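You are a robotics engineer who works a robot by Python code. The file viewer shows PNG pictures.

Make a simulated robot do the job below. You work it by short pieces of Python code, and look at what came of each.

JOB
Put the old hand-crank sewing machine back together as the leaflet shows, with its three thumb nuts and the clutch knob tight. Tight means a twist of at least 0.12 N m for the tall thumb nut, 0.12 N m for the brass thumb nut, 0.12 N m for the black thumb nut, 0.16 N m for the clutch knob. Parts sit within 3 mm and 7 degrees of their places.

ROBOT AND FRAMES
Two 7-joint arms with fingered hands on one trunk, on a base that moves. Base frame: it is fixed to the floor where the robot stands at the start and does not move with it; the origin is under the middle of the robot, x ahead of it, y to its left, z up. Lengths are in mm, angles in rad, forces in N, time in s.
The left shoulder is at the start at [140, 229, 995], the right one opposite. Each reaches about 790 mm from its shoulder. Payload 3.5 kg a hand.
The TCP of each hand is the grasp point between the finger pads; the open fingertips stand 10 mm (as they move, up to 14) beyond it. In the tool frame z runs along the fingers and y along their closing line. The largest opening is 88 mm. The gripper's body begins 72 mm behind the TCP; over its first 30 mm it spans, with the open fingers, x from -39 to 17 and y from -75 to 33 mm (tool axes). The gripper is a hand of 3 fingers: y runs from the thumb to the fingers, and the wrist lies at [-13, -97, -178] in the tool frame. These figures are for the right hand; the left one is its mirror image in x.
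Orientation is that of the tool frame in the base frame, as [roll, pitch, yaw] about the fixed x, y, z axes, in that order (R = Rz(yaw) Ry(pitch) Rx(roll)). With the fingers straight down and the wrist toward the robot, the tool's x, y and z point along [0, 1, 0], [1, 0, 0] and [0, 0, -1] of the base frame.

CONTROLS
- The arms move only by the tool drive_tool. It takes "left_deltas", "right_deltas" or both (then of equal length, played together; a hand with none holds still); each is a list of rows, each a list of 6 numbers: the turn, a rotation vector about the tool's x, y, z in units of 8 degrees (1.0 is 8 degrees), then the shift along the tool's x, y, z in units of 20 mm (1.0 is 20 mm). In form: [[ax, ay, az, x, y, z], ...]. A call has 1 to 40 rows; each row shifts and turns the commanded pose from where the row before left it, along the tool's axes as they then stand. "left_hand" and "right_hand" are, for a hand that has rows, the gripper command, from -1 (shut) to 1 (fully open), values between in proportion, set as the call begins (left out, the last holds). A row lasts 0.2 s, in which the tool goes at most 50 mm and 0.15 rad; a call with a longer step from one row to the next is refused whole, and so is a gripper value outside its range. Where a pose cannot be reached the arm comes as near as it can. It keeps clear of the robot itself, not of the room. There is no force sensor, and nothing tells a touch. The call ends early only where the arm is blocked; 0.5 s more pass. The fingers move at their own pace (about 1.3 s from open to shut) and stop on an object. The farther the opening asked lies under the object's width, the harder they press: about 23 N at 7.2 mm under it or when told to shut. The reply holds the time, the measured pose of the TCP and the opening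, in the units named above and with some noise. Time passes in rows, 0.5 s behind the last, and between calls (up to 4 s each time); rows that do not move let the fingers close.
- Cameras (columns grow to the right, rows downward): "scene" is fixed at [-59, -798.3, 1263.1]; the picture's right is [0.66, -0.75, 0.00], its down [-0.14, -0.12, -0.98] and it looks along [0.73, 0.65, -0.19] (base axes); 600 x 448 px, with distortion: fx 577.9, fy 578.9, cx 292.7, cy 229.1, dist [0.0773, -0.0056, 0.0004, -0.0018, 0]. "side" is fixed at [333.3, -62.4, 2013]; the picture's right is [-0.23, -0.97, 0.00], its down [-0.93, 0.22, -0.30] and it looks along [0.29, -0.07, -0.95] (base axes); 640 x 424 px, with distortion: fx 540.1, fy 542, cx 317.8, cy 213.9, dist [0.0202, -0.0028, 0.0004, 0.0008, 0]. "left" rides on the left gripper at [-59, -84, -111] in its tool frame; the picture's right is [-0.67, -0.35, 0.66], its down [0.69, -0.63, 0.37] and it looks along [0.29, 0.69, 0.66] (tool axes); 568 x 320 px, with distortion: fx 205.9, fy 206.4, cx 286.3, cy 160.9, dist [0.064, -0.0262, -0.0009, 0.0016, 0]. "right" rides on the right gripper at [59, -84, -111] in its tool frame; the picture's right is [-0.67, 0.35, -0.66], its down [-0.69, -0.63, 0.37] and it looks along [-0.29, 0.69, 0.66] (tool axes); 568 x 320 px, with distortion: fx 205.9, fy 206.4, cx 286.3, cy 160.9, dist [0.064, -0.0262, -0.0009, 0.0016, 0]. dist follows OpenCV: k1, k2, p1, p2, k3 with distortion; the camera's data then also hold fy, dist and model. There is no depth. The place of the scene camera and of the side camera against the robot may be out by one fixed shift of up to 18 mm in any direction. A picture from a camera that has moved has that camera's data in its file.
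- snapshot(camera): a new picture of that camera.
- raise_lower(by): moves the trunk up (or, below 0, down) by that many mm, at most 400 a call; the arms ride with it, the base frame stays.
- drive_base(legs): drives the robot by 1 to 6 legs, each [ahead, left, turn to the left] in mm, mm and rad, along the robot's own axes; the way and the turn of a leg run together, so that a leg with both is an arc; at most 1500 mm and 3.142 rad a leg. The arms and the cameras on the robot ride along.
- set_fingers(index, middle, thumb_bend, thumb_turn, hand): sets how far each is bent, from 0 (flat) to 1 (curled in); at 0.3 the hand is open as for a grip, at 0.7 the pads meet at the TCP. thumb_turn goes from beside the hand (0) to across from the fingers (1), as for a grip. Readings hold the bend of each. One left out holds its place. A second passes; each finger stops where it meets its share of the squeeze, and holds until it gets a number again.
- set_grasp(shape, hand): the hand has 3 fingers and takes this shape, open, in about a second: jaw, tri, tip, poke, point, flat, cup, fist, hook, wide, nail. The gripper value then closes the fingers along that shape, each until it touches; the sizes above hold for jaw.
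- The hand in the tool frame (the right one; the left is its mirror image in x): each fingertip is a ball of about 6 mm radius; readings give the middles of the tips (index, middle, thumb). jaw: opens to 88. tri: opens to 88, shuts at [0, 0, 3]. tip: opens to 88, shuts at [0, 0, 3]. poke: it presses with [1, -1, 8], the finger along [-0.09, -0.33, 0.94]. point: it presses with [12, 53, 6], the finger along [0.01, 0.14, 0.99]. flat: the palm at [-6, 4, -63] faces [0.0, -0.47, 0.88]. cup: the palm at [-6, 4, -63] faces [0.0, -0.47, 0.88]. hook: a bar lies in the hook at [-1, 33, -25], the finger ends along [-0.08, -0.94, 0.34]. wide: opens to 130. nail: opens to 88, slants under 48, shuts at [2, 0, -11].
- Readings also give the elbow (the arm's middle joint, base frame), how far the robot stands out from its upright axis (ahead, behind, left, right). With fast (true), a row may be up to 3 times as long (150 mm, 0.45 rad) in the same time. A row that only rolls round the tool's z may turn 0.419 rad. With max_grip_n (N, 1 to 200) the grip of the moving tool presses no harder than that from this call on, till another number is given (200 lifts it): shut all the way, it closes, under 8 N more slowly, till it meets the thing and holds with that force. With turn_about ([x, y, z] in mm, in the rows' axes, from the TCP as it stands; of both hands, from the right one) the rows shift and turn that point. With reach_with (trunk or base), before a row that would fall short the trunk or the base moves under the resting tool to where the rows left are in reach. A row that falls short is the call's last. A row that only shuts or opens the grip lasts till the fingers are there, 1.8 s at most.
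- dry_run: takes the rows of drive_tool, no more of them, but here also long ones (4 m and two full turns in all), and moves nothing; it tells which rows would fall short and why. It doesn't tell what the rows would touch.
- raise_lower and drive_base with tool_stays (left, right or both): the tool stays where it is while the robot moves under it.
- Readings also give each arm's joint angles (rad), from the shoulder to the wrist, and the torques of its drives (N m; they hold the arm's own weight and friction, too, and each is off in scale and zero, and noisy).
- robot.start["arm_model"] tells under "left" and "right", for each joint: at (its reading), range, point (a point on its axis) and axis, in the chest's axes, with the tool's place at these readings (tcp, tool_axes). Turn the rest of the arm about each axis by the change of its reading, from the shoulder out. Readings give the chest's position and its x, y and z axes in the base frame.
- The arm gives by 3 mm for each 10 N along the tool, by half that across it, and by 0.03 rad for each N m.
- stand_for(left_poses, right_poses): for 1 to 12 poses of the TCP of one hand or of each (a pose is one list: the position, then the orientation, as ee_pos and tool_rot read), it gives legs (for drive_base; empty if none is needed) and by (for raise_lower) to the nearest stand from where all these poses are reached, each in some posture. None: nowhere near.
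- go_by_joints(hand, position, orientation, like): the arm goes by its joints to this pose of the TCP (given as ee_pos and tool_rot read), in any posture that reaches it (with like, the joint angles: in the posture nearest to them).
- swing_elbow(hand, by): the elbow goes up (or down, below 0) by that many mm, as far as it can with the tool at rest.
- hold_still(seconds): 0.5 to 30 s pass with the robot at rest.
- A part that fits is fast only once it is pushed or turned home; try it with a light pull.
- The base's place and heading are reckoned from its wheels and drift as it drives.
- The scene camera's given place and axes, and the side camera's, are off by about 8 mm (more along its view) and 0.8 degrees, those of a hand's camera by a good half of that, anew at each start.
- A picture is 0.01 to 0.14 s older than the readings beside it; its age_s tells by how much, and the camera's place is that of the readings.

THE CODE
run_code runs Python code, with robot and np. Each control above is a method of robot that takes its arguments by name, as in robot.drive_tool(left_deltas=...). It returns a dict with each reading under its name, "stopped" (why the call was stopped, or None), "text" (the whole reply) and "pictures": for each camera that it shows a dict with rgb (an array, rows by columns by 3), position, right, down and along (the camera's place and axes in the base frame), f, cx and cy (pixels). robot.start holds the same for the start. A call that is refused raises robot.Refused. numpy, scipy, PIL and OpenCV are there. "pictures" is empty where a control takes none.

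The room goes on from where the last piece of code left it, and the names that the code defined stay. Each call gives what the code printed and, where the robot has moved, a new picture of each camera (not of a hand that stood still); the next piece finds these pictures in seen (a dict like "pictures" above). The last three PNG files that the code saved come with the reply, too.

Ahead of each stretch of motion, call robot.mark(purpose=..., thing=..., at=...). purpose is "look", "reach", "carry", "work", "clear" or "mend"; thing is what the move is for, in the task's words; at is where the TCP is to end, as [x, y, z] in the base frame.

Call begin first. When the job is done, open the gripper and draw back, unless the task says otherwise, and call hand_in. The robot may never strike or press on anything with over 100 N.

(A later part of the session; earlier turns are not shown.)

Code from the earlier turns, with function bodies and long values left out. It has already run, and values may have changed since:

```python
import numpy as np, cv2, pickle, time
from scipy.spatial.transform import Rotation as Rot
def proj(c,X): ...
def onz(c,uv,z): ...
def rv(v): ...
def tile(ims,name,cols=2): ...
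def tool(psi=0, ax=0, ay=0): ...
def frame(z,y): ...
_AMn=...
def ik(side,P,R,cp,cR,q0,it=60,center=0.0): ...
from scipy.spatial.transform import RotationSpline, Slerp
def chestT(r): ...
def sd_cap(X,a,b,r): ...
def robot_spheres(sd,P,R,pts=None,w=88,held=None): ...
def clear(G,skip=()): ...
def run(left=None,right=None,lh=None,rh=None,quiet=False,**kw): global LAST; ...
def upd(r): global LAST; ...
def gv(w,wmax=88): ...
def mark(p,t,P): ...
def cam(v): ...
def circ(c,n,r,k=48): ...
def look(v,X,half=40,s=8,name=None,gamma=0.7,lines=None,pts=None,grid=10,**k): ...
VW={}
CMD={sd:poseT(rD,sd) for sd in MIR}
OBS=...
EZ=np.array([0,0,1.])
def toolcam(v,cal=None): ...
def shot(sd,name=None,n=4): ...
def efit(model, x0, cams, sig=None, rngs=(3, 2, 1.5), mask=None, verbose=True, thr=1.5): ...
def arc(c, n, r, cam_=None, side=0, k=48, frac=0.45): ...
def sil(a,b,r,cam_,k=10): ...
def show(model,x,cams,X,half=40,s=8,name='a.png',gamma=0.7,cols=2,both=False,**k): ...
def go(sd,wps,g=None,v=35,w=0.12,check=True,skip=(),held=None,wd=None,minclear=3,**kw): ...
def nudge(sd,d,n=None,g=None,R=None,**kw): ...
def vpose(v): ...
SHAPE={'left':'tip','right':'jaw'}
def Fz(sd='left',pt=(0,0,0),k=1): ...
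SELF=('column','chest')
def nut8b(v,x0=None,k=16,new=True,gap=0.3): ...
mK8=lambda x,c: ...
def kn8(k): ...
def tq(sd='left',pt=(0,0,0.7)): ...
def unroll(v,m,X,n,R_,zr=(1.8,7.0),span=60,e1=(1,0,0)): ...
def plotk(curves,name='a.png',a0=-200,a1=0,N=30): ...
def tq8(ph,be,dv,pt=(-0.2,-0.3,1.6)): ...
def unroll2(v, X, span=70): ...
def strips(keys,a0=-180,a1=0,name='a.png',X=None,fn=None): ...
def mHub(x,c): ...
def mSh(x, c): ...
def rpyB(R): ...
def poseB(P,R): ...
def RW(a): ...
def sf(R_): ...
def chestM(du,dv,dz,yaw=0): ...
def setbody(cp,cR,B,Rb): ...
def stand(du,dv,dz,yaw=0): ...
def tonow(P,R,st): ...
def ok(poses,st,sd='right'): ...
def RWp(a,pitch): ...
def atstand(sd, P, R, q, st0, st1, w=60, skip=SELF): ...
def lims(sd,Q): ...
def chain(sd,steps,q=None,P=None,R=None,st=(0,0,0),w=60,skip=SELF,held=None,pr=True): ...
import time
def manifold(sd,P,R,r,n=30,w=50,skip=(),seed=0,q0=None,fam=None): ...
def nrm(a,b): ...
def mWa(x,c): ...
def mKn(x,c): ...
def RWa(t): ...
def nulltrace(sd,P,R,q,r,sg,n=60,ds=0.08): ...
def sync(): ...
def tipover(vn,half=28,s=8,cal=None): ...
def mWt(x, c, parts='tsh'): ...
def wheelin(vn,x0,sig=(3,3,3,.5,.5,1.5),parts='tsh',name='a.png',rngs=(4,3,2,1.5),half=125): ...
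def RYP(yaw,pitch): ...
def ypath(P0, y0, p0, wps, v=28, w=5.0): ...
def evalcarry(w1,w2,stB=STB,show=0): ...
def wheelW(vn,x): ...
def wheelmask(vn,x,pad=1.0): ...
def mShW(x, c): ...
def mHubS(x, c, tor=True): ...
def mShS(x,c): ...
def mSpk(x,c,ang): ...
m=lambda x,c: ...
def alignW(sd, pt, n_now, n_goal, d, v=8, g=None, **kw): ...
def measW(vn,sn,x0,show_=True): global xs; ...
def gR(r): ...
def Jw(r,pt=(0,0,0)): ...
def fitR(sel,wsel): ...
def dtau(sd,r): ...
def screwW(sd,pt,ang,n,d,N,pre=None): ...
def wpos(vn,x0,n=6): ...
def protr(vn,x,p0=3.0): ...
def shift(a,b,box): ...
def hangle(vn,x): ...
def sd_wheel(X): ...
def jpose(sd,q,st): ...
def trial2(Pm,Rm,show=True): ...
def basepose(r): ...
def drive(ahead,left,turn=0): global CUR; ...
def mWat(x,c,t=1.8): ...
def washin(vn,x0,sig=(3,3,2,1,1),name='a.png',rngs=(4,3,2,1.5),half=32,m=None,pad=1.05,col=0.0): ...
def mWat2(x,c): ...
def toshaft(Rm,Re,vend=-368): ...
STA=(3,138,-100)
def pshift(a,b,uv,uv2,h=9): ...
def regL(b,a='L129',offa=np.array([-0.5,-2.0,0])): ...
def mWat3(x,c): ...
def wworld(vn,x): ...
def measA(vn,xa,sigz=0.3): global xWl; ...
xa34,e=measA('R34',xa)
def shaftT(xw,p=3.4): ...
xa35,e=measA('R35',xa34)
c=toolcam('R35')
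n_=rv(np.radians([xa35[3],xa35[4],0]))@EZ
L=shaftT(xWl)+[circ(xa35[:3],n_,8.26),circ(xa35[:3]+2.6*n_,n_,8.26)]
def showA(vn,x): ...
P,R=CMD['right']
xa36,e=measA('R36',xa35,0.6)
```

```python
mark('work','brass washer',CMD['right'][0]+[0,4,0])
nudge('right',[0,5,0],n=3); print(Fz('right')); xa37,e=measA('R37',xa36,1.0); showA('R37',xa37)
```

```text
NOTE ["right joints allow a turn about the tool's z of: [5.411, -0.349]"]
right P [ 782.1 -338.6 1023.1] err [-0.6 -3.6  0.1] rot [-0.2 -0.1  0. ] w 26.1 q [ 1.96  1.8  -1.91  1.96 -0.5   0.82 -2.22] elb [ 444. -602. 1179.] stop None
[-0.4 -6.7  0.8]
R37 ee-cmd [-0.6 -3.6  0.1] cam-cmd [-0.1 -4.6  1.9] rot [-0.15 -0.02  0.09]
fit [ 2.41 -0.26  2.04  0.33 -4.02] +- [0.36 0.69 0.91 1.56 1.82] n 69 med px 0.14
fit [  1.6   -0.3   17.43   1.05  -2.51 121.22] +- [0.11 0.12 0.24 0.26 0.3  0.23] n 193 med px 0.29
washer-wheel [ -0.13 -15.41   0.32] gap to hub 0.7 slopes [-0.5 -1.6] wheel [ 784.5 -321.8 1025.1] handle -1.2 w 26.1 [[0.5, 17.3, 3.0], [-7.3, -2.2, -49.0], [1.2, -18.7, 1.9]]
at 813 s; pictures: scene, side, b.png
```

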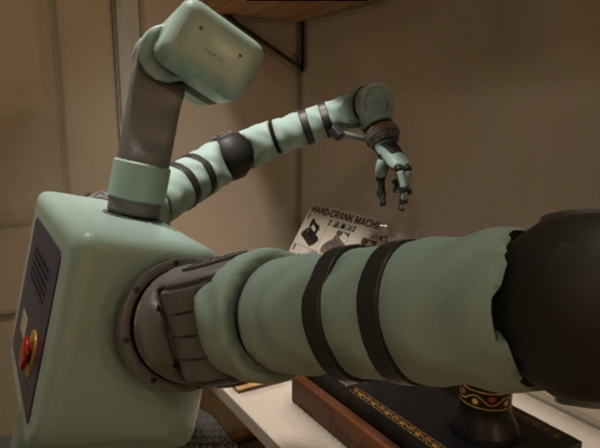

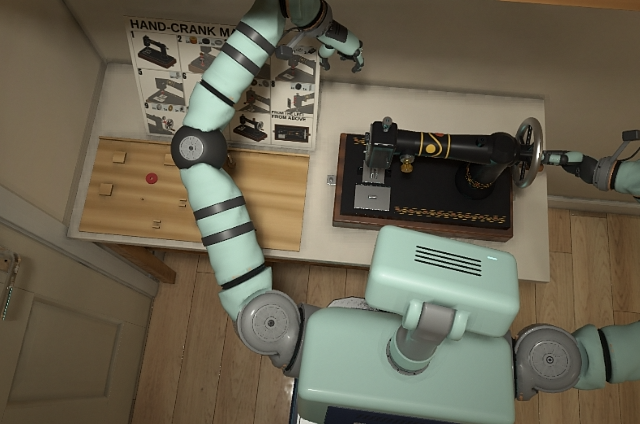

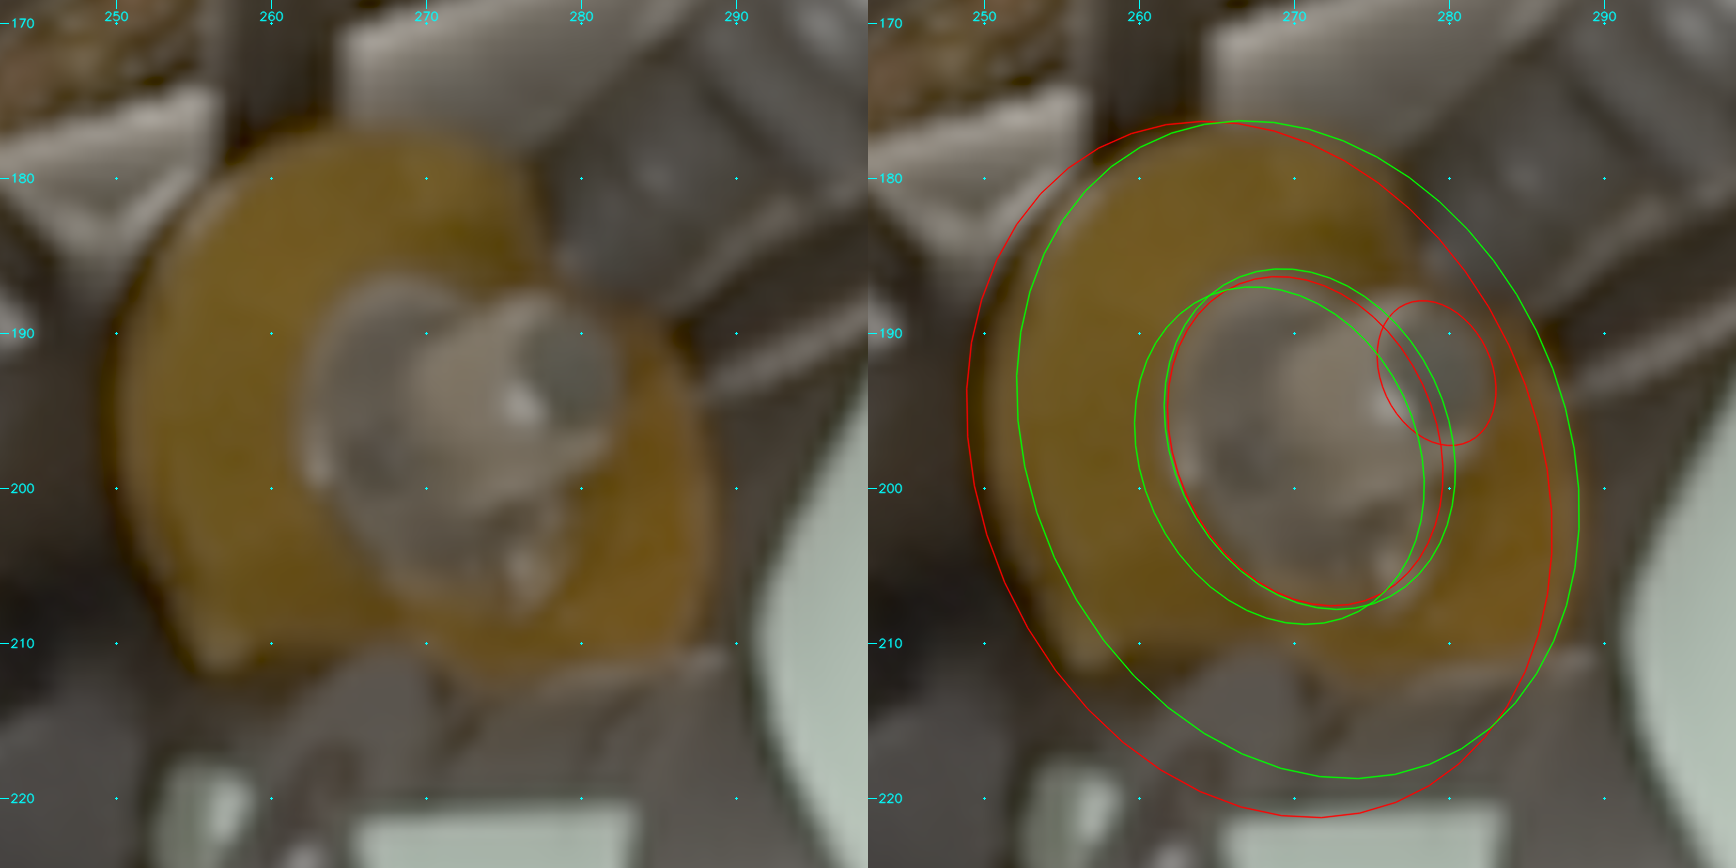

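```python
nudge('right',[0,3.5,0],n=2); print(Fz('right')); xa38,e=measA('R38',xa37,1.0); showA('R38',xa38)
```

```text
NOTE ["right joints allow a turn about the tool's z of: [5.411, -0.349]"]
right P [ 782.6 -337.5 1021.8] err [-0.1 -6.  -1.2] rot [-0.1 -0.1  0. ] w 25.5 q [ 1.96  1.79 -1.9   1.96 -0.5   0.8  -2.21] elb [ 447. -600. 1180.] stop None
[ -1.7 -11.7   2.1]
R38 ee-cmd [-0.1 -6.  -1.2] cam-cmd [-0.1 -4.8  0.2] rot [-0.16 -0.15  0.01]
fit [ 2.22  0.05  1.72 -0.89 -4.69] +- [0.38 0.7  0.93 1.48 2.13] n 66 med px 0.20
fit [  1.77  -0.65  15.89   1.06  -2.66 121.29] +- [0.11 0.13 0.25 0.27 0.32 0.22] n 191 med px 0.32
washer-wheel [ -0.06 -14.2   -0.42] gap to hub -0.5 slopes [-0.4 -3. ] wheel [ 784.7 -321.1 1024. ] handle -1.1 w 25.5 [[0.5, 17.3, 3.0], [-6.9, -2.0, -49.2], [1.0, -19.3, 1.9]]
at 814 s; pictures: scene, side, b.png
```

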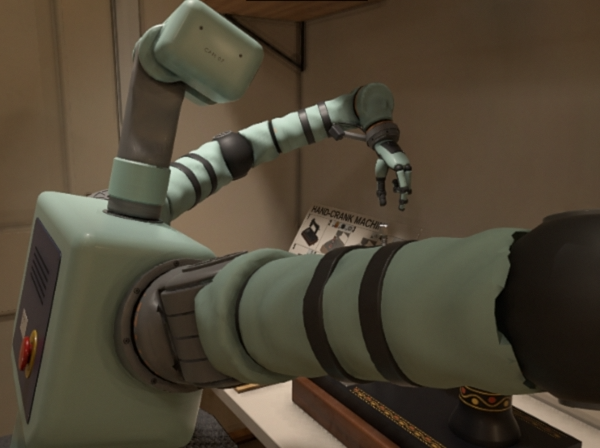

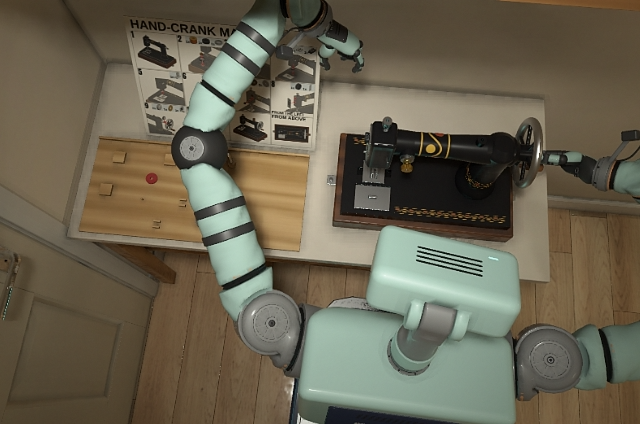

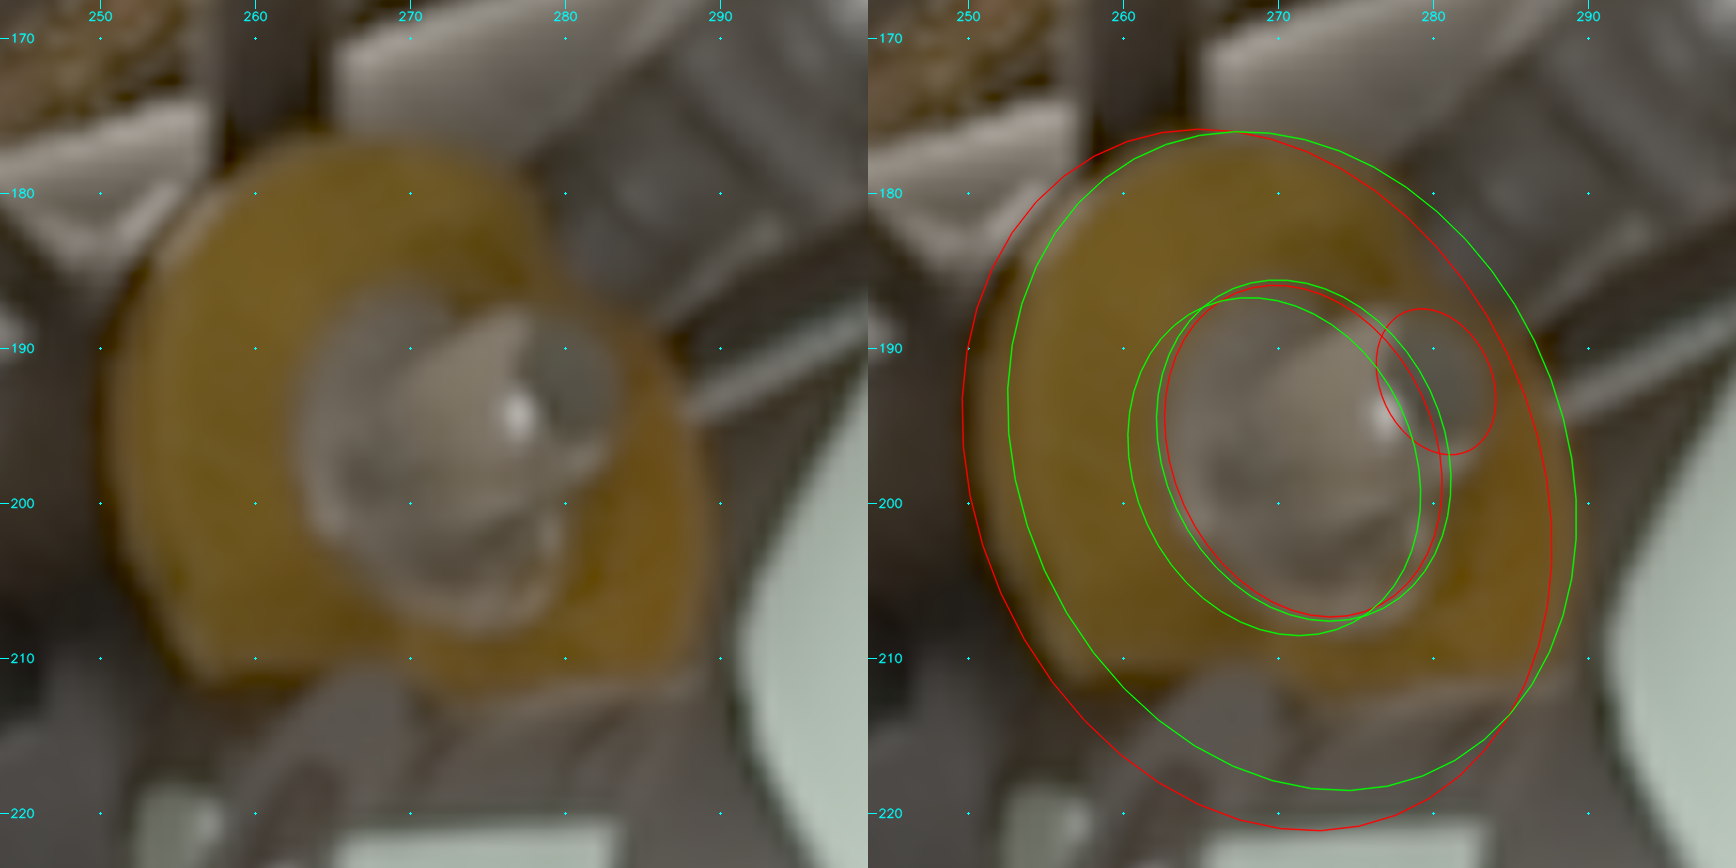

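```python
mark('clear','brass washer',CMD['right'][0]+[0,-50,0]); P,R=CMD['right']
run(right=[(P+[0,-1.5,0],R),(P+[0,-3,0],R),(P+[0,-4.5,0],R)],rh=gv(52),max_grip_n=40); print(Fz('right'))
xa39,e=measA('R39',xa38+[0,0,0.5,0,0],2.0); showA('R39',xa39)
```

```text
NOTE ["right joints allow a turn about the tool's z of: [5.411, -0.349]"]
right P [ 783.  -335.2 1021.9] err [ 0.3  0.8 -1.1] rot [-0.2 -0.1  0.2] w 44.2 q [ 1.95  1.79 -1.9   1.96 -0.5   0.81 -2.22] elb [ 447. -600. 1181.] stop None
[ 1.1  1.  -1. ]
R39 ee-cmd [ 0.3  0.8 -1.1] cam-cmd [-0.   0.7  0.1] rot [-0.21  0.04  0.26]
fit [ 1.76  0.3   0.12 -0.86 -5.2 ] +- [0.59 0.96 1.36 1.46 1.59] n 91 med px 0.15
fit [  1.59  -0.91  13.82   1.06  -2.67 121.01] +- [0.11 0.15 0.24 0.25 0.31 0.2 ] n 180 med px 0.30
washer-wheel [  0.04 -13.72  -0.99] gap to hub -1.0 slopes [-1.1 -3.2] wheel [ 784.5 -321.5 1024.1] handle -1.0 w 44.2 [[-0.9, 28.2, 4.6], [-7.4, -2.7, -45.8], [0.7, -31.3, 2.6]]
at 815 s; pictures: scene, right, side, b.png
```

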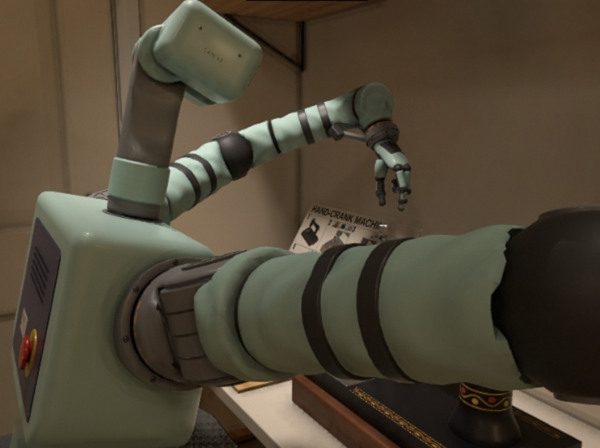

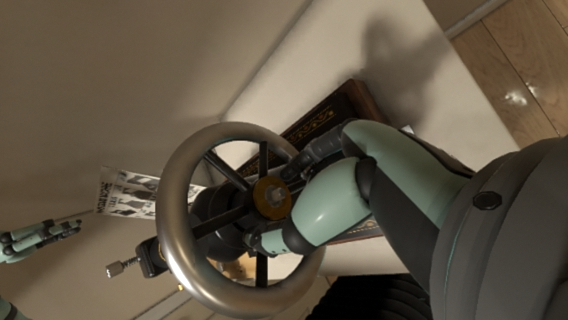

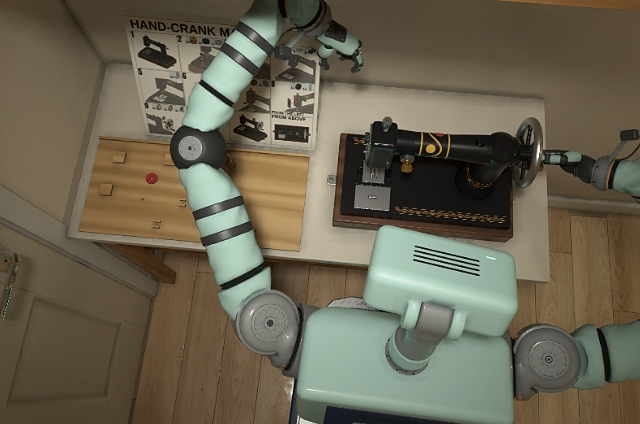

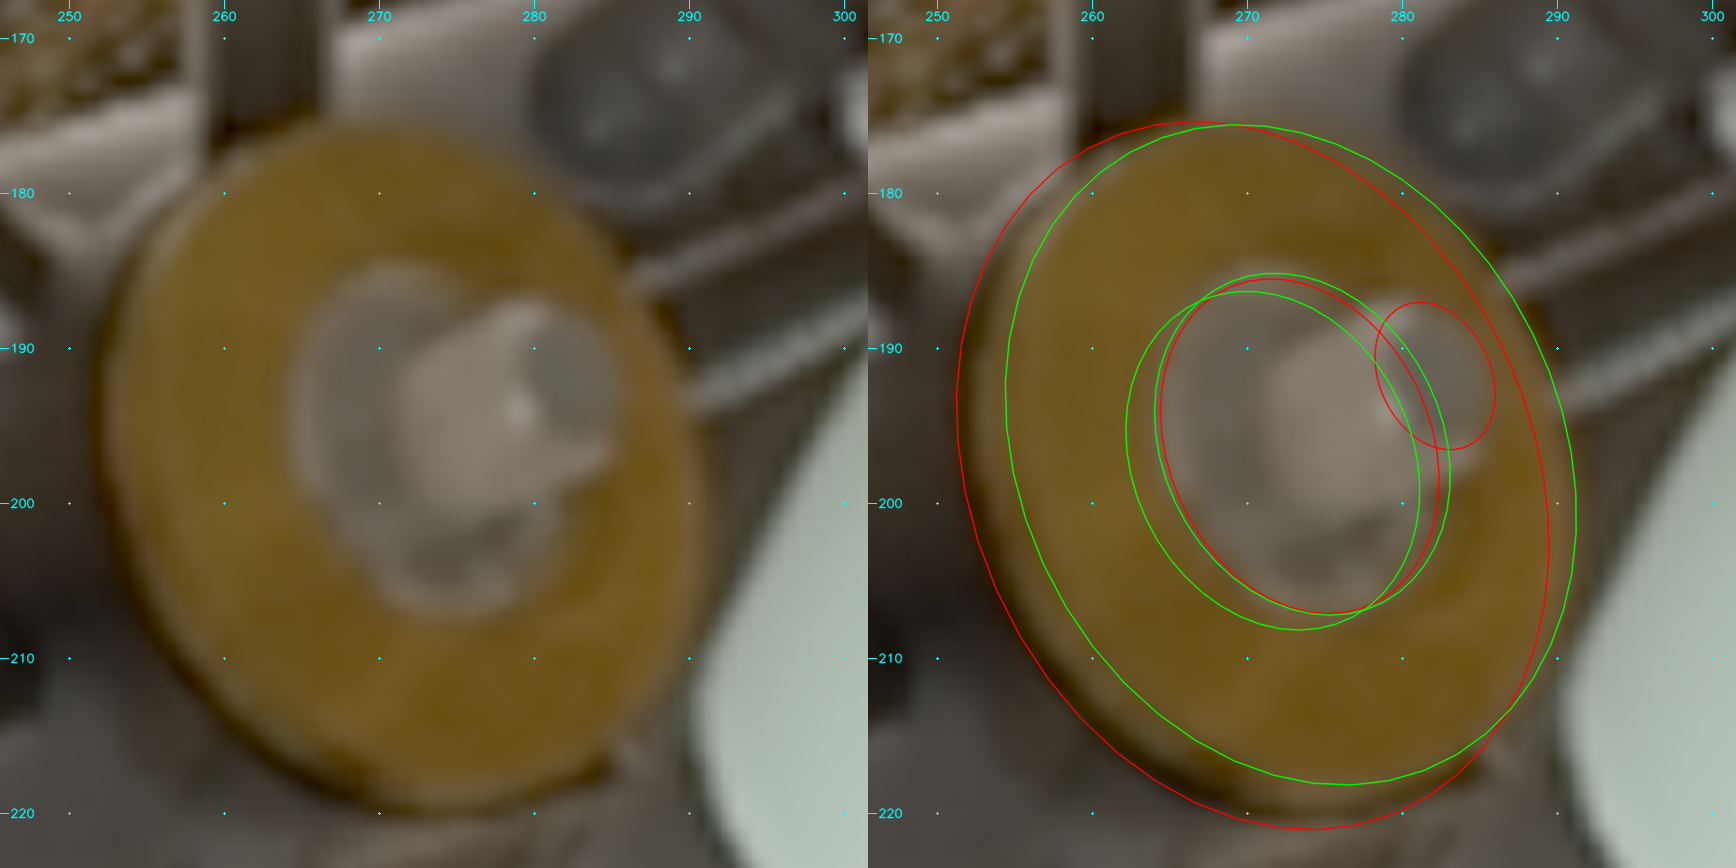

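```python
SHAPE['right']='jaw'; keep=dict(CMD); OBS.pop('shaft',None)
PKs=np.array([786.7,-334-7+2.7*-1+0,1024.45]); PKs[1]=-334-7.2-2.7; print(PKs)
def rs2(P,q0,a0,r,w=50,step=5,maxa=330,skip=SELF+('whandle',)):
    cp,cR=chestT(r); rg=_AMn['right']['rng']; q0=ik('right',P,RW(a0),cp,cR,q0,60)[0]; out=[]
    for sg in (-1,1):
        q=q0.copy(); a=a0; why='max'; tr=[]
        while abs(a-a0)<maxa:
            R=RW(a+sg*step); qn,e,ea,pts=ik('right',P,R,cp,cR,q,25)
            if e+ea>0.6: why='ik'; break
            if np.abs(qn-q).max()>0.3: why='jump'; break
            if np.minimum(qn-rg[:,0],rg[:,1]-qn).min()<0.08: why='lim%d'%np.minimum(qn-rg[:,0],rg[:,1]-qn).argmin(); break
            cl=clear(robot_spheres('right',P,R,pts,w),skip); k=min(cl,key=cl.get)
            if cl[k]<4: why=str(k); break
            if qn[3]<0.45: why='straight'; break
            q=qn; a+=sg*step
        out.append((a,why,q.round(2)))
    return out
for st in [(0,-120,-100),(0,-170,-100),(0,-220,-100),(0,-270,-100),(0,-170,-180),(0,-220,-180),(0,-170,0),(50,-150,-100)]:
    r=stand(*st); print(st,rs2(PKs,[1.98,1.5,-1.87,1.59,-0.76,1.67,-1.61],30,r))
r=stand(0,-120,-100)
print([(a,round(min(v for k,v in clear(robot_spheres('right',PKs,RW(a),None,w_)).items() if k[1]=='whandle'),1)) for w_ in (42,56) for a in range(-40,41,10)])
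sync(); CMD.update(keep); SHAPE['right']='tip'
```

```text
[ 786.7  -343.9  1024.45]
(0, -120, -100) [(-50, 'lim6', array([ 1.7 ,  1.84, -1.72,  2.  , -0.19,  0.66, -2.77])), (85, 'lim5', array([ 1.8 ,  1.21, -1.98,  1.13, -0.98,  2.75, -1.75]))]
(0, -170, -100) [(-55, 'jump', array([ 1.57,  1.78, -1.55,  2.12, -0.08,  0.42, -2.79])), (150, 'lim5', array([ 1.86,  1.07, -2.35,  1.34, -0.25,  2.77, -0.97]))]
(0, -220, -100) [(-80, 'lim6', array([ 0.7 ,  1.49, -0.59,  2.19, -0.27,  0.11, -2.92])), (175, 'lim2', array([ 1.94,  1.01, -2.48,  1.57,  0.3 ,  2.42, -0.48]))]
(0, -270, -100) [(-285, 'lim4', array([ 1.44,  1.07, -1.14,  1.41, -2.73, -1.91, -2.78])), (195, 'lim2', array([ 1.98,  0.98, -2.47,  1.77,  0.7 ,  2.11, -0.13]))]
(0, -170, -180) [(-70, 'jump', array([ 2.22,  2.  , -1.92,  2.26, -0.06,  0.38, -2.87])), (165, 'lim2', array([ 2.25,  1.34, -2.47,  1.7 ,  0.19,  2.32, -0.35]))]
(0, -220, -180) [(-65, 'jump', array([ 2.01,  1.88, -1.63,  2.33, -0.33,  0.2 , -2.37])), (185, 'lim2', array([ 2.29,  1.32, -2.47,  1.91,  0.58,  1.97, -0.01]))]
(0, -170, 0) [(-50, 'lim6', array([ 1.07,  1.47, -1.33,  1.86, -0.2 ,  0.45, -2.81])), (80, 'lim5', array([ 1.51,  0.84, -2.03,  0.79, -0.91,  2.68, -1.92]))]
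(50, -150, -100) [(-55, 'ik', array([ 1.89,  1.96, -1.94,  2.25, -0.07,  0.48, -2.9 ])), (160, 'lim2', array([ 1.9 ,  1.23, -2.44,  1.6 , -0.16,  2.61, -0.8 ]))]
[(-40, 11.6), (-30, 6.1), (-20, 3.0), (-10, 3.8), (0, 5.4), (10, 4.2), (20, 6.4), (30, 11.3), (40, 17.5), (-40, 11.3), (-30, 4.9), (-20, 1.0), (-10, 1.4), (0, 3.2), (10, 1.9), (20, 4.7), (30, 10.4), (40, 17.3)]
base [296.6 -79.    0. ] head -2.14 chest [ 339.   -81.8 1083. ] pitch 13.0
left [ 890.3   58.1 1112.1] [ 1.96  1.02 -1.21  1.1  -1.46  1.86  1.64] [ 664.  281. 1193.] 40.3
right [ 783.  -335.2 1021.9] [ 1.95  1.79 -1.9   1.96 -0.5   0.81 -2.22] [ 447. -600. 1181.] 44.2
at 815 s; pictures: none, as the robot has not moved
```

```python
SHAPE['right']='jaw'; keep=dict(CMD)
def rs3(P,q0,a0,r,step=6,lo=28,hi=332,w=50):
    cp,cR=chestT(r); rg=_AMn['right']['rng']; out=[]
    for sg in (-1,1):
        q=np.array(q0); a=a0; why='end'
        while lo<=a+sg*step<=hi:
            R=RW(a+sg*step); qn,e,ea,pts=ik('right',P,R,cp,cR,q,12)
            if e+ea>0.6: why='ik'; break
            if np.abs(qn-q).max()>0.25 or abs(qn[5])<0.3: why='sing'; break
            m=np.minimum(qn-rg[:,0],rg[:,1]-qn)
            if m.min()<0.1: why='lim%d'%m.argmin(); break
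            if qn[3]<0.45: why='straight'; break
            if (a//step)%3==0:
                cl=clear({k:v for k,v in robot_spheres('right',P,R,pts,w).items() if k in('wrist','fore','elbow','cam','flange')},('whandle',)); k=min(cl,key=cl.get)
                if cl[k]<12: why=str(k); break
            q=qn; a+=sg*step
        out.append((a,why))
    return out
t0=time.time()
for st in [(0,-170,-100),(0,-220,-100),(0,-270,-100)]:
    r=stand(*st); res=[]
    for a0 in (90,250):
        ms=manifold('right',PKs,RW(a0),r,26,seed=a0); seen_=[]
        for m in ms:
            if m[2]<0.12 or any(np.abs(m[1]-s).max()<0.4 for s in seen_): continue
            seen_.append(m[1]); o=rs3(PKs,m[1],a0,r); res.append((o[1][0]-o[0][0],o,a0,m[1].round(2),m[5].round()))
    res.sort(key=lambda x:-x[0]); print(st)
    for x in res[:5]: print('  ',x)
print(time.time()-t0); sync(); CMD.update(keep); SHAPE['right']='tip'
```

```text
(0, -170, -100)
   (264, [(28, 'end'), (292, 'sing')], 250, array([ 1.75,  1.61, -2.06,  2.04,  0.95,  1.06,  1.25]), array([ 511., -645., 1158.]))
   (258, [(28, 'end'), (286, 'sing')], 250, array([ 0.43,  1.35, -0.36,  2.01,  0.27,  0.5 ,  2.08]), array([ 451., -663., 1006.]))
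   (258, [(28, 'end'), (286, 'sing')], 250, array([ 0.66,  1.53, -0.72,  2.03,  0.69,  0.66,  1.66]), array([ 467., -668., 1064.]))
   (252, [(30, 'end'), (282, 'sing')], 90, array([ 1.16,  1.04, -0.71,  1.22, -1.2 ,  2.45, -0.85]), array([ 603., -583., 1020.]))
   (228, [(30, 'end'), (258, 'lim2')], 90, array([ 1.44,  1.18, -1.28,  1.24, -0.89,  2.39, -1.08]), array([ 608., -589., 1084.]))
(0, -220, -100)
   (264, [(30, 'end'), (294, 'lim2')], 90, array([ 1.48,  1.13, -1.31,  1.32, -0.73,  2.15, -0.92]), array([ 620., -626., 1085.]))
   (264, [(28, 'end'), (292, 'sing')], 250, array([ 1.76,  1.51, -2.03,  2.11,  1.15,  1.  ,  1.07]), array([ 538., -682., 1155.]))
   (246, [(30, 'end'), (276, 'sing')], 90, array([ 1.19,  0.99, -0.74,  1.31, -1.06,  2.21, -0.67]), array([ 614., -619., 1015.]))
   (222, [(28, 'end'), (250, 'sing')], 250, array([ 0.46,  1.14, -0.32,  2.09, -0.18,  0.28,  2.53]), array([ 468., -689.,  951.]))
   (222, [(28, 'end'), (250, 'sing')], 250, array([ 0.53,  1.25, -0.44,  2.09,  0.35,  0.31,  2.03]), array([ 474., -699.,  982.]))
(0, -270, -100)
   (270, [(30, 'end'), (300, 'sing')], 90, array([ 1.56,  1.07, -1.4 ,  1.37, -0.58,  1.97, -0.85]), array([ 636., -657., 1093.]))
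   (264, [(28, 'end'), (292, 'sing')], 250, array([ 1.71,  1.41, -1.92,  2.16,  1.37,  0.94,  0.88]), array([ 567., -717., 1142.]))
   (240, [(28, 'end'), (268, 'lim2')], 250, array([ 2.04,  1.28, -2.35,  2.15,  1.36,  1.22,  0.82]), array([ 591., -684., 1190.]))
   (222, [(30, 'end'), (252, 'sing')], 90, array([ 1.22,  0.92, -0.78,  1.35, -0.97,  2.03, -0.55]), array([ 628., -651., 1011.]))
   (216, [(72, 'lim4'), (288, 'sing')], 90, array([ 1.7 ,  1.07, -1.64,  1.36, -2.3 , -1.99, -2.8 ]), array([ 640., -650., 1121.]))
8.264315605163574
base [296.6 -79.    0. ] head -2.14 chest [ 339.   -81.8 1083. ] pitch 13.0
left [ 890.3   58.1 1112.1] [ 1.96  1.02 -1.21  1.1  -1.46  1.86  1.64] [ 664.  281. 1193.] 40.3
right [ 783.  -335.2 1021.9] [ 1.95  1.79 -1.9   1.96 -0.5   0.81 -2.22] [ 447. -600. 1181.] 44.2
at 815 s; pictures: none, as the robot has not moved
```

```python
ims=[]
for k in ('R14','R15','R16','R24','L129','L126'):
    v=VW[k]; c=cam(k); B,Rb=basepose(v['r']); im=(255*(c['f32']/255)**0.55).astype(np.uint8); im=cv2.resize(im,None,fx=1.6,fy=1.6,interpolation=cv2.INTER_CUBIC)
    for L,col in [(circ(B+[0,0,30],EZ,262,90),(0,255,0)),(np.array([[610,-420,z] for z in np.linspace(0,740,20)]),(255,0,0))]:
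        okk=((L-c['position'])@c['along'])>0.55*np.linalg.norm(L-c['position'],axis=1)
        for p in proj(c,L[okk])*1.6: cv2.circle(im,tuple(int(a) for a in p),2,col,-1)
    ims.append(im)
tile(ims,'a.png',2)
```

```text
at 815 s; pictures: a.png
```

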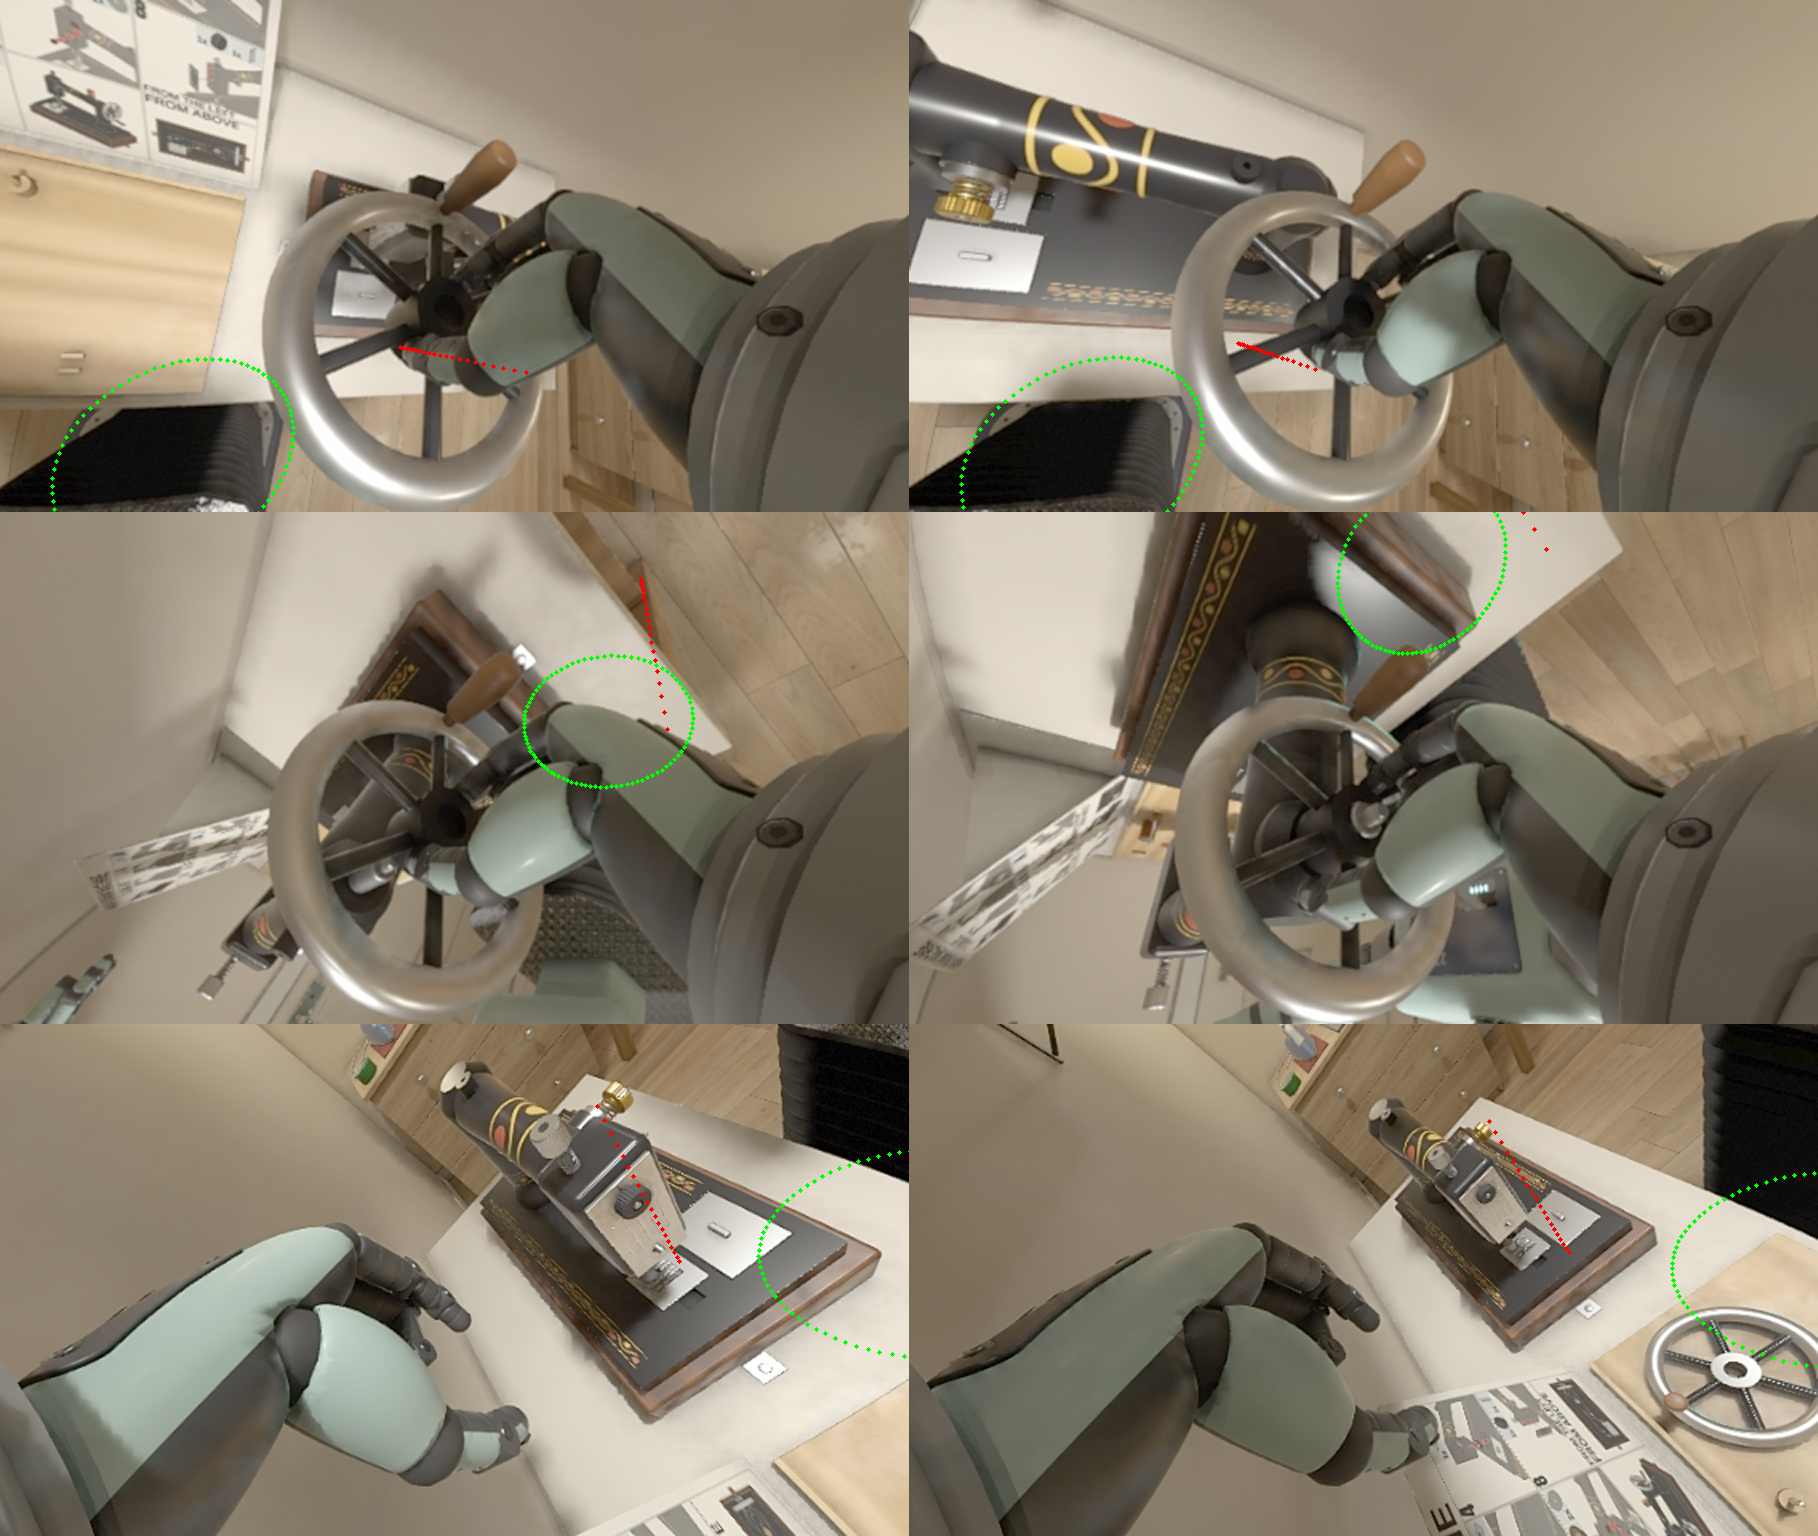

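```python
c=cam('R14'); print([onz(c,np.array(p)/1.6,0).round() for p in [(563,405),(570,465),(566,482)]]); c=cam('L129'); print([onz(c,np.array(p)/1.6,0).round() for p in [(628,1060-1024),(560,1095-1024)]])
SHAPE['right']='jaw'; keep=dict(CMD); OBS['shaft']=lambda X:sd_cap(X,[786.7,-330,1024.5],[786.7,-341,1024.5],5)
P0,R0=CMD['right']; PK=np.array([656.3,350.4,798.3]); STB=(-5,-114,-100); STC=(0,-220,-100)
for psi in (30,50):
    Rm=frame([0.05,0.2,-1],[0.97,0.2,0]); Pm=np.array([700,-205,1160.]); Rs=Slerp([0,1],Rot.from_matrix([R0,Rm])); Rs2=Slerp([0,1],Rot.from_matrix([Rm,tool(psi)]))
    a=[(P0+[0,-32,0],R0),(P0+[-25,-58,45],Rs(0.15).as_matrix()),((715,-360,1135),Rs(0.6).as_matrix()),(Pm,Rm)]
    b=[((670,220,1080),Rs2(0.6).as_matrix()),(PK+[0,-5,130],tool(psi)),(PK+[0,0,35],tool(psi))]
    print(psi); q,P,R,st=chain('right',[a,STA,b,[(PK,tool(psi))]],st=STB,w=56,skip=SELF+('wheel','table','knob'))
sync(); CMD.update(keep); SHAPE['right']='tip'
```

```text
[array([  357., -1327.,     0.]), array([   85., -1366.,     0.]), array([   16., -1336.,     0.])]
[array([   35., -1324.,     0.]), array([  283., -1545.,     0.])]
30
right 21 rows ikerr 0.0 q [ 2.46  1.48 -1.4   2.25 -1.79  1.47 -2.31] elbow [ 509. -537. 1269.] | fingers/whandle 4@0, tips/whandle 12@0, tips/shaft 24@0, fingers/shaft 27@0
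     lims [0.51 0.59 0.66 0.26 1.07 1.4  0.46] maxstep 0.12 chest 153
  stand (3, 138, -100) [ 708.   47. 1160.] [ 2.46  1.48 -1.4   2.25 -1.79  1.47 -2.31] elb [ 517. -285. 1269.] [(102, ('tips', 'nut6')), (103, ('fingers', 'nut6'))]
right 18 rows ikerr 0.0 q [ 2.19  0.08 -1.77  1.82 -2.5   1.26 -1.54] elbow [ 663.   69. 1173.] | tips/chock4 40@17, fingers/chock4 43@17, tips/chock1 57@17, fingers/chock1 58@17
     lims [0.49 0.49 0.79 0.25 0.36 1.4  0.73] maxstep 0.10 chest 89
right 2 rows ikerr 0.0 q [ 2.12  0.03 -1.83  1.78 -2.57  1.24 -1.49] elbow [ 665.   77. 1147.] | fingers/chock4 21@1, tips/chock4 23@1, fingers/chock1 41@1, tips/chock1 46@1
     lims [0.81 0.43 0.74 0.71 0.29 1.61 1.48] maxstep 0.04 chest 97
50
right 21 rows ikerr 0.0 q [ 2.46  1.48 -1.4   2.25 -1.79  1.47 -2.31] elbow [ 509. -537. 1269.] | fingers/whandle 4@0, tips/whandle 12@0, tips/shaft 24@0, fingers/shaft 27@0
     lims [0.51 0.59 0.66 0.26 1.07 1.4  0.46] maxstep 0.12 chest 153
  stand (3, 138, -100) [ 708.   47. 1160.] [ 2.46  1.48 -1.4   2.25 -1.79  1.47 -2.31] elb [ 517. -285. 1269.] [(102, ('tips', 'nut6')), (103, ('fingers', 'nut6'))]
right 18 rows ikerr 0.0 q [ 2.08  0.19 -1.74  1.86 -2.53  1.05 -1.83] elbow [ 683.   31. 1154.] | tips/chock4 37@17, fingers/chock4 40@17, elbow/head 60@17, tips/chock1 63@17
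     lims [0.51 0.59 0.83 0.25 0.33 1.41 0.72] maxstep 0.10 chest 113
right 2 rows ikerr 0.0 q [ 2.01  0.15 -1.79  1.82 -2.62  1.04 -1.79] elbow [ 685.   37. 1127.] | fingers/chock4 14@1, tips/chock4 17@1, elbow/head 42@1, elbow/fplate 50@1
     lims [0.92 0.55 0.77 0.67 0.24 1.82 1.19] maxstep 0.04 chest 122
base [296.6 -79.    0. ] head -2.14 chest [ 339.   -81.8 1083. ] pitch 13.0
left [ 890.3   58.1 1112.1] [ 1.96  1.02 -1.21  1.1  -1.46  1.86  1.64] [ 664.  281. 1193.] 40.3
right [ 783.  -335.2 1021.9] [ 1.95  1.79 -1.9   1.96 -0.5   0.81 -2.22] [ 447. -600. 1181.] 44.2
at 815 s; pictures: none, as the robot has not moved
```

```python
P0,R0=CMD['right']; Rm=frame([0.05,0.2,-1],[0.97,0.2,0]); Pm=np.array([700,-205,1160.]); Rs=Slerp([0,1],Rot.from_matrix([R0,Rm]))
a=[(P0+[0,-32,0],R0),(P0+[-25,-58,45],Rs(0.15).as_matrix()),((715,-360,1135),Rs(0.6).as_matrix()),(Pm,Rm)]
mark('reach','clutch knob',PK)
r=go('right',a,v=33,w=0.125,skip=SELF+('wheel',),wd=52)
if r and not r['stopped']:
    shot('scene','C32',n=10); look('C32',[786.7,-335,1024],45,9,'a.png',gamma=0.6)
    upd(robot.set_grasp(shape='jaw',hand='right')); SHAPE['right']='jaw'
    drive(3,248)
    Rs2=Slerp([0,1],Rot.from_matrix([CMD['right'][1],tool(35)]))
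    b=[((670,220,1080),Rs2(0.6).as_matrix()),(PK+[0,-5,130],tool(35)),(PK+[0,0,35],tool(35))]
    r=go('right',b,g=gv(58),v=35,w=0.13,skip=SELF+('table',),wd=58,max_grip_n=200)
    if r: shot('right','R40',n=10)
```

```text
right 17 rows ikerr 0.0 q [ 2.48  1.46 -1.44  2.23 -1.77  1.44 -2.31] elbow [ 503. -536. 1273.] | fingers/whandle 16@0, tips/whandle 20@0, tips/shaft 23@0, fingers/shaft 26@0
NOTE ["right joints allow a turn about the tool's z of: [5.585, -0.524]"]
right P [ 699.8 -205.6 1160.8] err [-0.2 -0.6  0.8] rot [ 0.1  0.1 -0. ] w 52.6 q [ 2.54  1.47 -1.48  2.24 -1.74  1.43 -2.32] elb [ 497. -534. 1276.] stop None
base [307.7 157.7   0. ] head -2.37 chest [ 351.8  155.4 1081.3] pitch 13.1
left [ 904.3  291.6 1111. ] [ 1.96  1.02 -1.21  1.1  -1.46  1.86  1.64] [ 674.  513. 1193.] 40.3
right [ 711.7   31.6 1162.8] [ 2.54  1.47 -1.48  2.24 -1.74  1.43 -2.32] [ 507. -298. 1277.] 86.8
right 16 rows ikerr 0.0 q [ 2.24  0.04 -1.78  1.77 -2.43  1.12 -1.57] elbow [ 654.   62. 1180.] | tips/knob 20@15, fingers/knob 25@15, cam/otherarm 30@10, tips/chock4 39@15
NOTE ["right joints allow a turn about the tool's z of: [0.0, -0.873]"]
right P [657.7 349.1 832.4] err [ 1.4 -1.3 -0.9] rot [-0.1 -0.1  0.2] w 58.3 q [ 2.13  0.06 -1.71  1.78 -2.52  1.25 -1.68] elb [ 667.   47. 1158.] stop None
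R40 ee-cmd [ 1.4 -1.3 -0.9] cam-cmd [ 2.1 -3.1 -0.4] rot [-0.08 -0.17  0.2 ]
at 826 s; pictures: scene, right, left, side, a.png
```

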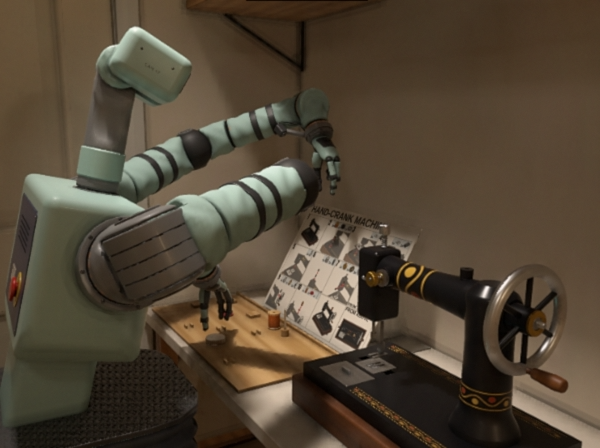

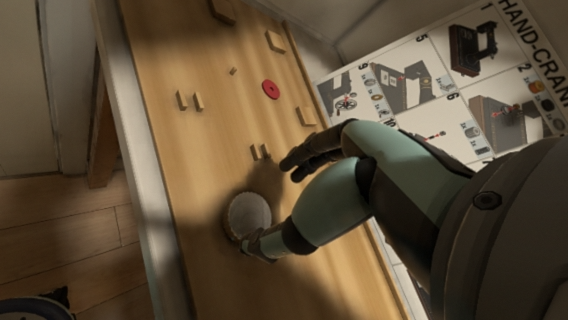

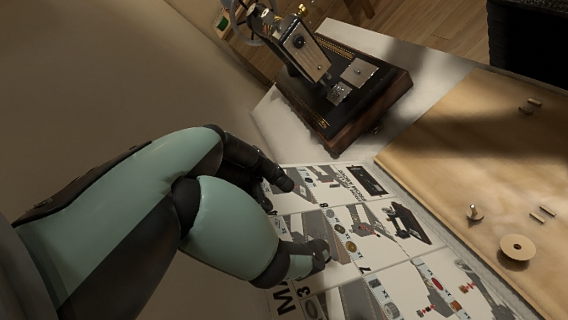

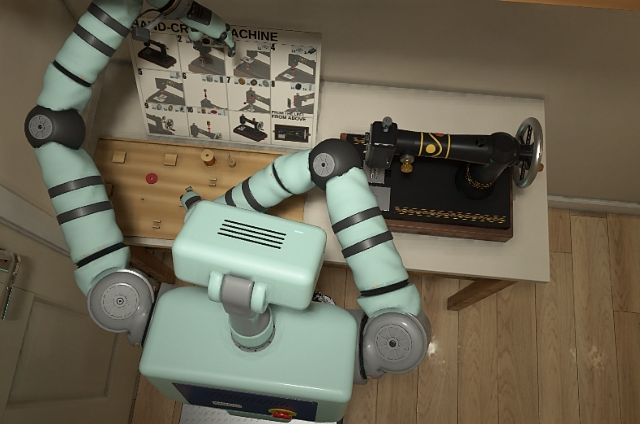

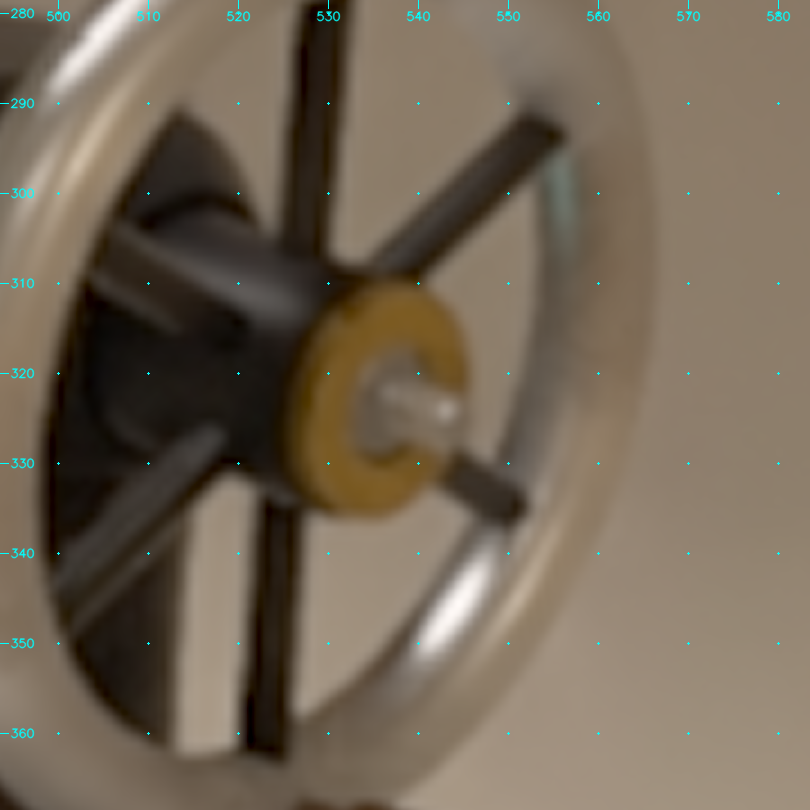

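```python
def mKt(x,c,Rr=21.1,H=12.0):
    # knob in the tool frame: x[:3] centre of the knurled band's outer edge; axis +z toward the thread side
    n=rv(np.radians([x[3],x[4],0]))@EZ; T=np.array(x[:3])
    return [arc(T,n,Rr-0.2,c,-1,frac=0.5),arc(T,n,Rr-0.2,c,1,frac=0.45),arc(T+n*H,n,Rr,c,1,frac=0.35)]+sil(T,T+n*H,Rr,c,8)
P,R=vpose('R40'); c=cam('R40'); print(P)
look(c,[656.3,350.4,800],42,10.5,'a.png',gamma=0.5,lines=[circ([656.3,350.4,800.2],EZ,21.1)])
# a better model of the knob from the close views
def mKn2(x,c):
    T=np.array(x[:3]); return [arc(T,EZ,x[3],c,1,frac=0.45),arc(T-EZ*x[4],EZ,x[3],c,1,frac=0.42),arc(T,EZ,x[3],c,-1,frac=0.5),arc(T+EZ*x[6],EZ,x[5],c,1,frac=0.5)]
for k in ('R27','R28','R30','M39','M42'):
    c=cam(k); off=np.array([3.2,-5.7,0]) if k[0]=='R' else np.zeros(3)
    x=efit(mKn2,np.r_[np.array([656.3,350.4,800.2])+off,21.1,12,19.5,0.5],[c],[3,3,0.01,1,2,1,0.01],(3,2,1.5))
    if k=='R28': show(mKn2,x,[c],x[:3],55,8,'b.png',0.55,both=True)
```

```text
[658.02 348.22 832.65]
fit [658.59 344.64 800.2   20.3   12.06  20.44   0.5 ] +- [0.21 0.22 0.01 0.2  0.55 0.24 0.01] n 80 med px 0.51
fit [659.14 345.33 800.2   21.31  13.01  19.91   0.5 ] +- [0.15 0.17 0.01 0.15 0.42 0.18 0.01] n 73 med px 0.36
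fit [658.94 345.05 800.2   21.54  11.47  19.98   0.5 ] +- [0.19 0.19 0.01 0.17 0.54 0.26 0.01] n 73 med px 0.44
fit [656.04 350.41 800.2   21.02  13.4   19.7    0.5 ] +- [0.15 0.13 0.01 0.12 0.58 0.19 0.01] n 71 med px 0.40
fit [654.86 350.16 800.2   19.88  12.18  18.85   0.5 ] +- [0.09 0.08 0.01 0.07 0.71 0.12 0.01] n 93 med px 0.22
at 826 s; pictures: a.png, b.png
```

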